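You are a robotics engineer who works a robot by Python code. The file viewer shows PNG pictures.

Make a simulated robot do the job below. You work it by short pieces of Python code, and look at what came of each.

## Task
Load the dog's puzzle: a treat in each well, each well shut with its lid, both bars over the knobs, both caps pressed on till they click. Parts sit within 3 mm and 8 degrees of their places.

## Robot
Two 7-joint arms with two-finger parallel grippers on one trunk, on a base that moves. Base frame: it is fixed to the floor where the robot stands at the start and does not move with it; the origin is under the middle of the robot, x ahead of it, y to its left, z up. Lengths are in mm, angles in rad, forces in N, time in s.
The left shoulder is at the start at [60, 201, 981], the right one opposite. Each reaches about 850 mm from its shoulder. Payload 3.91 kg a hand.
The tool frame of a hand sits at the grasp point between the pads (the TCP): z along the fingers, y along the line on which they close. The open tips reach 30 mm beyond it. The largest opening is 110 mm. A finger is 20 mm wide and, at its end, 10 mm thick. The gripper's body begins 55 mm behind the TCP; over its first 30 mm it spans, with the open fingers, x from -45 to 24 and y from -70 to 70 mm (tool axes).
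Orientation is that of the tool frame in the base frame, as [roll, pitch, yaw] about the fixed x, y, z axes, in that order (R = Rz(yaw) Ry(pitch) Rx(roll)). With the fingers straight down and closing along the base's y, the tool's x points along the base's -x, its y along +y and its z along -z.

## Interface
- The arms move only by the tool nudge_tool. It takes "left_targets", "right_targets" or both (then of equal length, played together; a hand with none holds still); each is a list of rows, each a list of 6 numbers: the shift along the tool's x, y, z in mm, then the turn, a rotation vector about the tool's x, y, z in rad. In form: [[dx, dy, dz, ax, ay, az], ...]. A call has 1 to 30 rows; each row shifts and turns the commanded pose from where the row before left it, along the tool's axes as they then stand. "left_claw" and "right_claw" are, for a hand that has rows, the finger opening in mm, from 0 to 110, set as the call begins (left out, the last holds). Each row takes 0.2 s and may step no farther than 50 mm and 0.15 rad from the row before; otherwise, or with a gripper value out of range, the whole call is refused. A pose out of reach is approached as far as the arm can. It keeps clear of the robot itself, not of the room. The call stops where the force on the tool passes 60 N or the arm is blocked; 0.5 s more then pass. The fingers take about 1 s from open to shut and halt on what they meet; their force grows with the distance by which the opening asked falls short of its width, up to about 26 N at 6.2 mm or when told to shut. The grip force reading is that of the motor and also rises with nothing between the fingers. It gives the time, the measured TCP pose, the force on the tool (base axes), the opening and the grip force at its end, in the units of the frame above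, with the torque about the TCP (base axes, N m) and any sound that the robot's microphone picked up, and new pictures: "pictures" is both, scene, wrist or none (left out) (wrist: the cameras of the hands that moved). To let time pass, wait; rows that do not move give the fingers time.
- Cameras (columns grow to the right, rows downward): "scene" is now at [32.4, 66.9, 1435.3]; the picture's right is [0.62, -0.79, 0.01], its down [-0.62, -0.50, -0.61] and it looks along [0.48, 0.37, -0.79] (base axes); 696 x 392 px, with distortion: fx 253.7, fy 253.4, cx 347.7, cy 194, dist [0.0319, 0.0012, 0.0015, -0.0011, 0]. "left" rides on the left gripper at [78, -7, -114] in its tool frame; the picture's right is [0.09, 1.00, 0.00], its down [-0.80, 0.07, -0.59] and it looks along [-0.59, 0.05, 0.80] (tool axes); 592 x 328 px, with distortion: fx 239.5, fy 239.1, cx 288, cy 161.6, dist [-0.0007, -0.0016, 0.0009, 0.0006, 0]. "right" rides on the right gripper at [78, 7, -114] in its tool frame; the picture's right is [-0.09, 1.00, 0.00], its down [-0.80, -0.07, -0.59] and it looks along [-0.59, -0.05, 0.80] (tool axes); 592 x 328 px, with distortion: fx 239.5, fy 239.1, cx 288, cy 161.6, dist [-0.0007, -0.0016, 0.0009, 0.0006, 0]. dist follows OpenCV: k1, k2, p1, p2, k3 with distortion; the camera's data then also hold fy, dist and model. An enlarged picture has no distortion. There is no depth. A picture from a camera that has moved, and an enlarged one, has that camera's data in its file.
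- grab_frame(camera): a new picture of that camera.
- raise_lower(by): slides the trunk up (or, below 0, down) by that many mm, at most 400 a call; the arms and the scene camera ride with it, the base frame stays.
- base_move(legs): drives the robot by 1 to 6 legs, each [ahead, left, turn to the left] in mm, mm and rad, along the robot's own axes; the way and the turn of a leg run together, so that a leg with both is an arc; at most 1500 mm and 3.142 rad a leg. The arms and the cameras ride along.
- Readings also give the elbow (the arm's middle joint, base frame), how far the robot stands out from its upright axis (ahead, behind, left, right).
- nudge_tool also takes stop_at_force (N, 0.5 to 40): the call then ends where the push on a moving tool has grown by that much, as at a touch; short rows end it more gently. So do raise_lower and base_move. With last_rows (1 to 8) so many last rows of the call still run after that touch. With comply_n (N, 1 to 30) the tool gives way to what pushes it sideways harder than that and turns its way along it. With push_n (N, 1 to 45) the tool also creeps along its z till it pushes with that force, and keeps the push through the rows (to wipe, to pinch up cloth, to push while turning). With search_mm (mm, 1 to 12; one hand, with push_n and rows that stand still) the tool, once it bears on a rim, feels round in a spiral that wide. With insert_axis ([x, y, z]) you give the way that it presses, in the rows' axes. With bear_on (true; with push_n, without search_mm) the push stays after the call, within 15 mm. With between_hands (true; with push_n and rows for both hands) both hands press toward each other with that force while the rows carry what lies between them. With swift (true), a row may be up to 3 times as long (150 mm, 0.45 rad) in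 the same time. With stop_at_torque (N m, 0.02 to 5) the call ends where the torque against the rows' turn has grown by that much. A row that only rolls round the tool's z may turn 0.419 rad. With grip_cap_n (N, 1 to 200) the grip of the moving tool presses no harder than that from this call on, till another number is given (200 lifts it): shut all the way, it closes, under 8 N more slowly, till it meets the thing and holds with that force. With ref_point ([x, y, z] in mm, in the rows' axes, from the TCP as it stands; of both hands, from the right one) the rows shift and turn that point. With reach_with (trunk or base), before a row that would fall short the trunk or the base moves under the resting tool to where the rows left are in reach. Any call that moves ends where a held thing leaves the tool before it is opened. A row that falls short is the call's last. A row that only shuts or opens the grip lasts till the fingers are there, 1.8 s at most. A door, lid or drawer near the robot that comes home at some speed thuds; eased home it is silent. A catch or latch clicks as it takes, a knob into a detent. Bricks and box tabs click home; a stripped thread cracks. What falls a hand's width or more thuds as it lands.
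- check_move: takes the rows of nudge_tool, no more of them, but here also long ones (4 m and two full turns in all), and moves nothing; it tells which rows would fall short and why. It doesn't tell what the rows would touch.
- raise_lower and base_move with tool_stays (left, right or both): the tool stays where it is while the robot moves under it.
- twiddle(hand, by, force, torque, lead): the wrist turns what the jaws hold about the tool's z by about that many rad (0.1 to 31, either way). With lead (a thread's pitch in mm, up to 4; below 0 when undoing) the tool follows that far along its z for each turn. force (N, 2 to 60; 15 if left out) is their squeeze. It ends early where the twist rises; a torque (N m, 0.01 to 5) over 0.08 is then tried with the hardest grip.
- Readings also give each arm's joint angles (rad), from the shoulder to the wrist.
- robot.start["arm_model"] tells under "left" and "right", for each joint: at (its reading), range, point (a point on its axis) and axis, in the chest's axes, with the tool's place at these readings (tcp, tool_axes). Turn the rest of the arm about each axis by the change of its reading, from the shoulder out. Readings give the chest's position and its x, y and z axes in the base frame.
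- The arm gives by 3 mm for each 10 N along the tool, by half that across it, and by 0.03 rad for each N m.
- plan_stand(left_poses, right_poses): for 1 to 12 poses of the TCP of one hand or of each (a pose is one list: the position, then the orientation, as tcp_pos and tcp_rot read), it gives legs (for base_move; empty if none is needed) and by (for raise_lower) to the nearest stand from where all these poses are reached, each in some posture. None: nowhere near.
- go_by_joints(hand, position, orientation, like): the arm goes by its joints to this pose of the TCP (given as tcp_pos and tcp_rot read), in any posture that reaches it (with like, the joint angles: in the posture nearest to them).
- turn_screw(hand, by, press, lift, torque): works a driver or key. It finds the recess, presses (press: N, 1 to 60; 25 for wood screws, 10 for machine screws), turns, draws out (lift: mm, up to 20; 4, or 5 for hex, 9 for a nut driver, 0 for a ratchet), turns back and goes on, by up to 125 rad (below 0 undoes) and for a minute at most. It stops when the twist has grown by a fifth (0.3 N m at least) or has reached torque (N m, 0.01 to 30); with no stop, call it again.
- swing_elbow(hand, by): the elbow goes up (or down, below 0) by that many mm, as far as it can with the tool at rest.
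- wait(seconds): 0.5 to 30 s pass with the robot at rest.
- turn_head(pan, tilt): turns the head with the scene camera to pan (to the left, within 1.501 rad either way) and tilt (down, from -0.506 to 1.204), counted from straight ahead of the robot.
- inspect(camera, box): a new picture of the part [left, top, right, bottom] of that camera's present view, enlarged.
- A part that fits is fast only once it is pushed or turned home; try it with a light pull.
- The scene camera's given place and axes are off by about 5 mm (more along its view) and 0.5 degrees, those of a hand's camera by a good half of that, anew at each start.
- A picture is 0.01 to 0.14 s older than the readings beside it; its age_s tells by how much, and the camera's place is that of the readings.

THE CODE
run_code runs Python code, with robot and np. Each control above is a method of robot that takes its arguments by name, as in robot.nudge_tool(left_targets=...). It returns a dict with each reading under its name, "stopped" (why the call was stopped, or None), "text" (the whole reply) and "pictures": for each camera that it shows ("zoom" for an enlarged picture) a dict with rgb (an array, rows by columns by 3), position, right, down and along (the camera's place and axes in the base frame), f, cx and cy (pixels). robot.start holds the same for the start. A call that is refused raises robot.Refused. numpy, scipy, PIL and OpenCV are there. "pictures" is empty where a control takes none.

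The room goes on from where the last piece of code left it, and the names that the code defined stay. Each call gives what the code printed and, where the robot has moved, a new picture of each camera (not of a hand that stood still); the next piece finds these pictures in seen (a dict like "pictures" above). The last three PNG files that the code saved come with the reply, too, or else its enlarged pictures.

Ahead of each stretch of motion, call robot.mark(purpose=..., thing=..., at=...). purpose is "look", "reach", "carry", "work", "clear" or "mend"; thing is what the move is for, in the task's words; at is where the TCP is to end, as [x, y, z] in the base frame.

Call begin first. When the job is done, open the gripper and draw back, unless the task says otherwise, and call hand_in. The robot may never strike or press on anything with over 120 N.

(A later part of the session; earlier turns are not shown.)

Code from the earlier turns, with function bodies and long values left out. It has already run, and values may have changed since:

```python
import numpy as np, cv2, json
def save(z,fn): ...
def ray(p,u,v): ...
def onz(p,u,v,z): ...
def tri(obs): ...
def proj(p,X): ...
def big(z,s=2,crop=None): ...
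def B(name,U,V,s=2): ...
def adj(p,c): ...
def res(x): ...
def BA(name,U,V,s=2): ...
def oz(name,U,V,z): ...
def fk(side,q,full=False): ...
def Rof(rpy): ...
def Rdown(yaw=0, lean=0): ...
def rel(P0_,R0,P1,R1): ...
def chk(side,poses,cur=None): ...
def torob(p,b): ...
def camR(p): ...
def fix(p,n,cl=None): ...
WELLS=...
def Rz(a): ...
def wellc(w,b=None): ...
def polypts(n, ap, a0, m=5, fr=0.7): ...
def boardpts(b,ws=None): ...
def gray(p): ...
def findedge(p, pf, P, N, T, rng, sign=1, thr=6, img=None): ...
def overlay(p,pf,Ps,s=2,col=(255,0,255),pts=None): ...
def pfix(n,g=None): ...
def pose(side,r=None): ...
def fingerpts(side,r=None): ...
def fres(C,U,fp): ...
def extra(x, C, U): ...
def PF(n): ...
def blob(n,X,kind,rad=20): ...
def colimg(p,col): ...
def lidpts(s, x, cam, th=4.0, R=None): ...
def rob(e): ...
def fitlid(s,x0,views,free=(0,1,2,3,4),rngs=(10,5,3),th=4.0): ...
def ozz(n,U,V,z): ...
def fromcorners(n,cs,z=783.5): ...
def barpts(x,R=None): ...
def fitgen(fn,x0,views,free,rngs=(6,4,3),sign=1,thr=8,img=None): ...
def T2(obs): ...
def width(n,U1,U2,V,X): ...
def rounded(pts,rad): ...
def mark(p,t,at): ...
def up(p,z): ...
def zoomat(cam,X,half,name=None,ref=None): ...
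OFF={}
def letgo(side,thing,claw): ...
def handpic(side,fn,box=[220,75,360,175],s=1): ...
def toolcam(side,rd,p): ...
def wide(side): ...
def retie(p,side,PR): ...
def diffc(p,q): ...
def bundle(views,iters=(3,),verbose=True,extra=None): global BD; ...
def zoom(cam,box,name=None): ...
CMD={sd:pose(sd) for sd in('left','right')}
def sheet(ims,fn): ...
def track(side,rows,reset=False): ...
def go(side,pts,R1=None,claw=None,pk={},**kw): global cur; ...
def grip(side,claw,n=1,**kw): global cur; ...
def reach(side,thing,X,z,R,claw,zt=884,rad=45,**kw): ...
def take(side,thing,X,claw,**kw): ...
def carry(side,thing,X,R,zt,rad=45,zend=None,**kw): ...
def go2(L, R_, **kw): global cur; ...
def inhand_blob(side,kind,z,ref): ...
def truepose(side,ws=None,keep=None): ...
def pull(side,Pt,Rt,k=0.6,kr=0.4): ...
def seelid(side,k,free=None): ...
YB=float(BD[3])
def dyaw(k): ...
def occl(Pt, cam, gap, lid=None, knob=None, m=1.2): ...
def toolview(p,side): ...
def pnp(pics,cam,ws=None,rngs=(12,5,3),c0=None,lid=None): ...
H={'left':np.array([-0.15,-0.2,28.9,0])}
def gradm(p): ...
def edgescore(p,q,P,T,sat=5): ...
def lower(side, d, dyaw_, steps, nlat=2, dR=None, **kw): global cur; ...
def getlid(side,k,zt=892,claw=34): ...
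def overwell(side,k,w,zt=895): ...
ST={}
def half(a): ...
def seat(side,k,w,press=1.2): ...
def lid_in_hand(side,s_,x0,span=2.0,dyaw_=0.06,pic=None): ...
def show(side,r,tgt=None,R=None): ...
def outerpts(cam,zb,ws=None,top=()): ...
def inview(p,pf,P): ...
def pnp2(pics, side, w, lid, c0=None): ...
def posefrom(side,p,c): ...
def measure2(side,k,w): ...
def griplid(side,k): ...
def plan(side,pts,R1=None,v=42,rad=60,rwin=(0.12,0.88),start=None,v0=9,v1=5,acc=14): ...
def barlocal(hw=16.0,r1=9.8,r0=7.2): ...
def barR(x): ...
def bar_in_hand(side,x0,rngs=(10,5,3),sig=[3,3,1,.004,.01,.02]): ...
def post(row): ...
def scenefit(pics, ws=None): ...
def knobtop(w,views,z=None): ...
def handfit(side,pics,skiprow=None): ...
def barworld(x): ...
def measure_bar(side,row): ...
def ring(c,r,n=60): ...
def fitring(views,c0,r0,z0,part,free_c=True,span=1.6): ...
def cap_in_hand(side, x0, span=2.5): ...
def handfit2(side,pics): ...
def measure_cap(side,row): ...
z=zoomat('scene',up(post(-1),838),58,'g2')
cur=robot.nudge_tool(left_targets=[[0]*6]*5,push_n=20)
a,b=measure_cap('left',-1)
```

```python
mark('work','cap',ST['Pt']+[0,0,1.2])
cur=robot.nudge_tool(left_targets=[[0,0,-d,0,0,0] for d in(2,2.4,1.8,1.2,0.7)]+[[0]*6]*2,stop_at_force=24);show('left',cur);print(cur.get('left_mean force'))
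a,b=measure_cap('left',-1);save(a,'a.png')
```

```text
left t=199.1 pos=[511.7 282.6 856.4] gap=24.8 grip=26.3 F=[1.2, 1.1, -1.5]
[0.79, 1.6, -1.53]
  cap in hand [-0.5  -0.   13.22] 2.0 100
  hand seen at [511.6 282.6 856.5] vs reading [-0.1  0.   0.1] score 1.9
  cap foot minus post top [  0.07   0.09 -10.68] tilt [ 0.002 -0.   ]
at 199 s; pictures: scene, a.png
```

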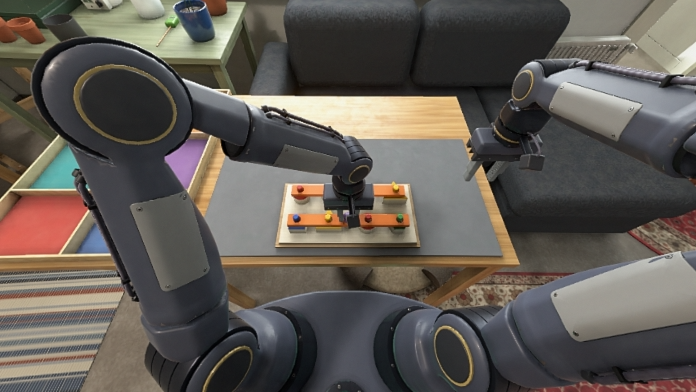

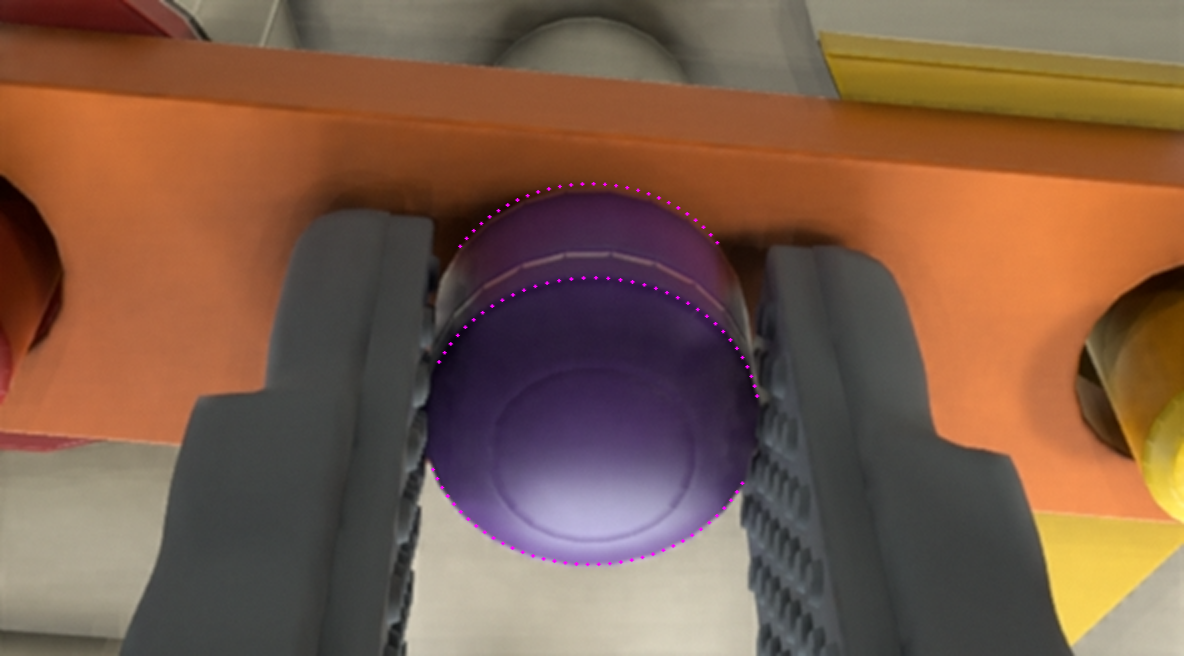

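```python
CMD['left']=(ST['Pt']+[0,0,0.6],CMD['left'][1])
letgo('left','cap',42)
mark('clear','cap',[500,600,980])
go('left',[up(CMD['left'][0],925),[500,600,980]],pk=dict(rad=40))
sp=[zoom('scene',[272,172,372,247]),zoom('scene',[328,172,428,247])];cs,Pv=scenefit(sp);vs=[(p,fix(p,'scene',cs)) for p in sp]
print({w:knobtop(w,vs)[0].tolist() for w in WELLS})
L,N,T=barlocal();m=np.abs(np.abs(L[:,0])-16)<1e-6
for row in(1,-1):
    x0=np.r_[up(post(row),827.6),0,0,0];hole=(abs(L[:,1])>32)
    def sc(y):
        x=x0+[y[0],y[1],0,0,0,y[2]];R=barworld(x);P=L[hole]@R.T+x[:3];TT=T[hole]@R.T
        return np.concatenate([edgescore(p,pf,P[inview(p,pf,P)],TT[inview(p,pf,P)],sat=2) for p,pf in vs]).mean()
    y=max([(a,b,c) for a in np.arange(-3,3.1,.3) for b in np.arange(-3,3.1,.3) for c in np.arange(-.012,.0121,.003)],key=sc);print('bar',row,np.round(y,3))
    sc2=fitring([(p,pf,(0,0)) for p,pf in vs],post(row),12.9,843.4,'all')
    y=max([np.array([a,b,0,0]) for a in np.arange(-2,2.1,.2) for b in np.arange(-2,2.1,.2)],key=sc2);print('cap',row,y[:2].round(1))
save(big(zoom('scene',[272,172,428,255])),'a.png')
save(big(zoom('right',[370,0,592,140])),'b.png')
save(big(zoom('left',[0,20,200,190])),'c.png')
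```

```text
left t=200.0 pos=[512.1 281.6 856.8] gap=42.2 grip=0.0 F=[0.1, -0.2, 0.9] err=[ 0.5 -1.  -0.3] rerr=[ 0.003 -0.002  0.001]
left t=203.2 pos=[499.1 601.3 978.7] gap=42.2 grip=0.0 F=[0.3, 0.5, 0.1] err=[-0.9  1.3 -1.3] rerr=[ 0.    -0.002  0.001]
  scene fit [ 0.5  0.3 -1. ] [-0.0001  0.      0.0004] 1.63
{'N1': [-0.6, 0.45], 'N2': [-1.35, -0.3], 'N3': [-0.0, -1.05], 'N4': [-0.3, -0.75], 'F1': [0.75, -0.15], 'F2': [0.15, -0.6], 'F3': [0.6, -0.15], 'F4': [-0.0, 0.6]}
bar 1 [ 0.6   -0.6   -0.003]
cap 1 [ 0.2 -0. ]
bar -1 [-1.2 -0.9 -0. ]
cap -1 [ 0.2 -0. ]
at 203 s; pictures: scene, left, a.png, b.png, c.png
```

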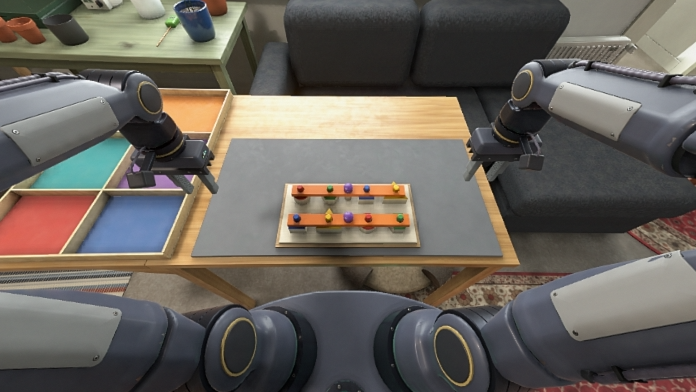

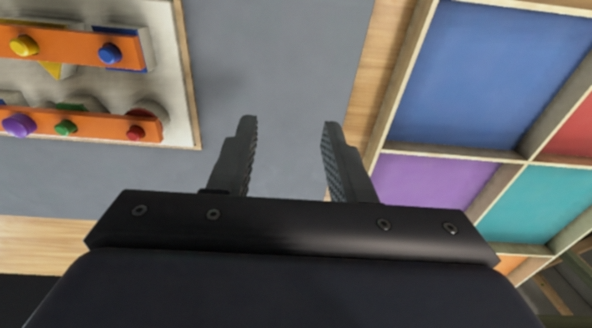

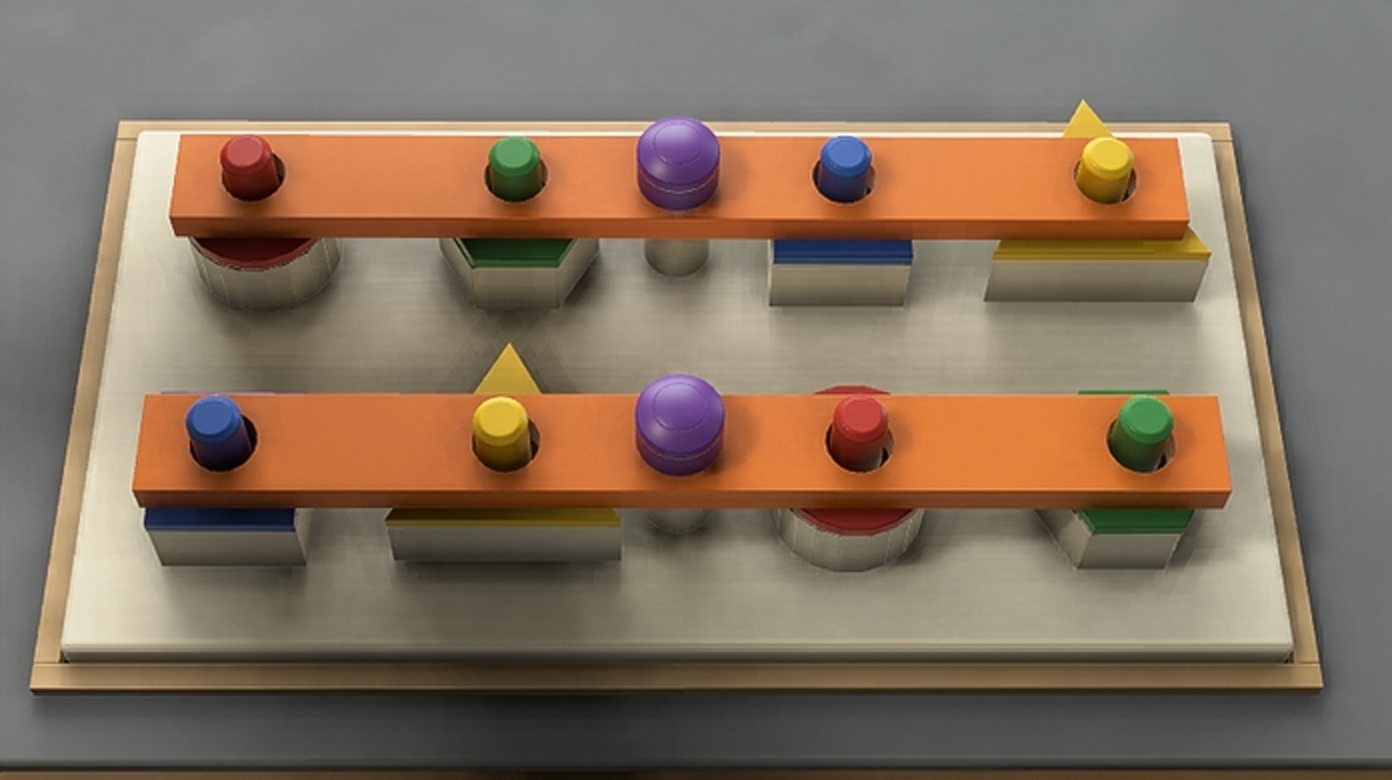

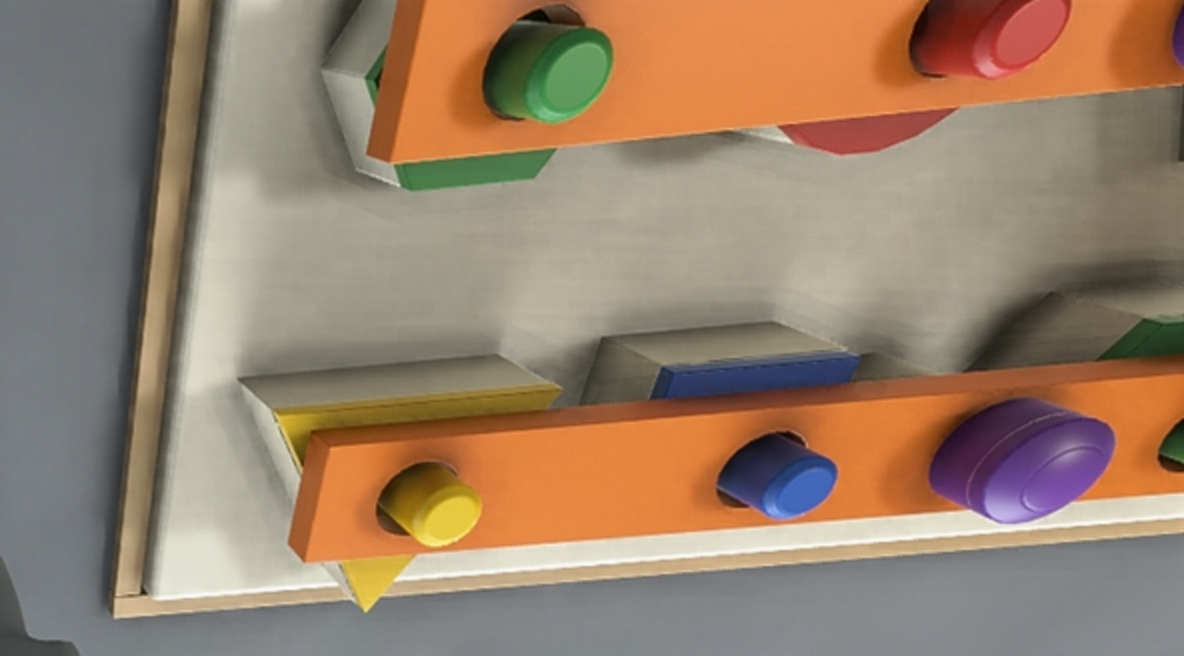

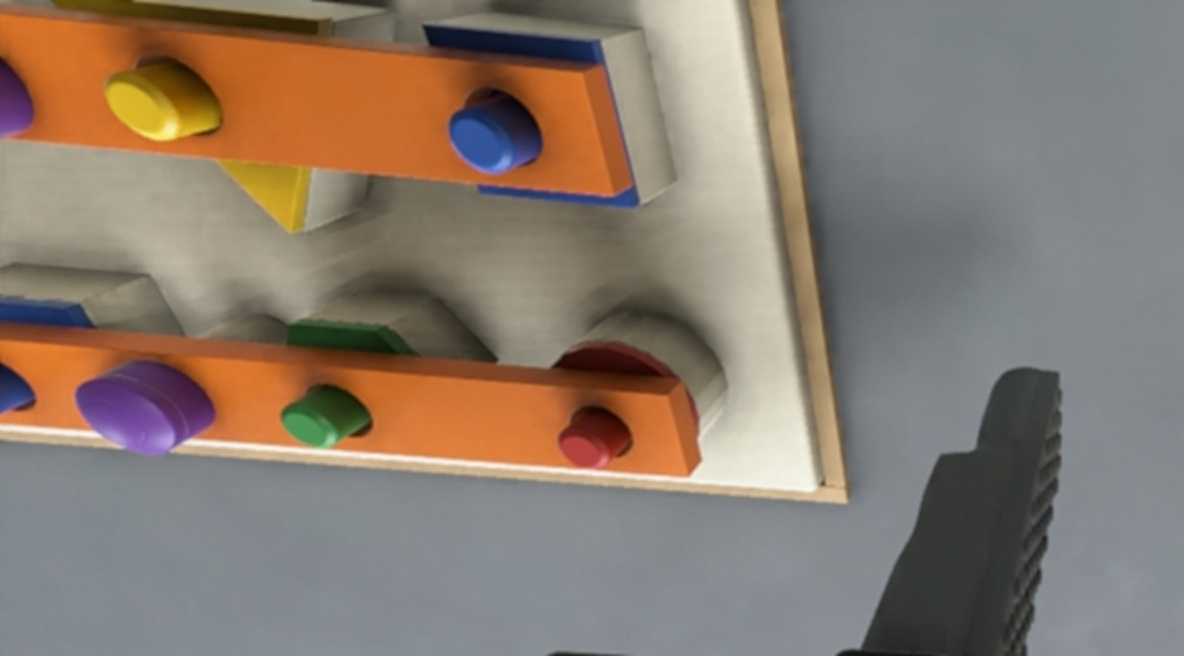

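Request:
hand_in()

```text
Handed in.
```

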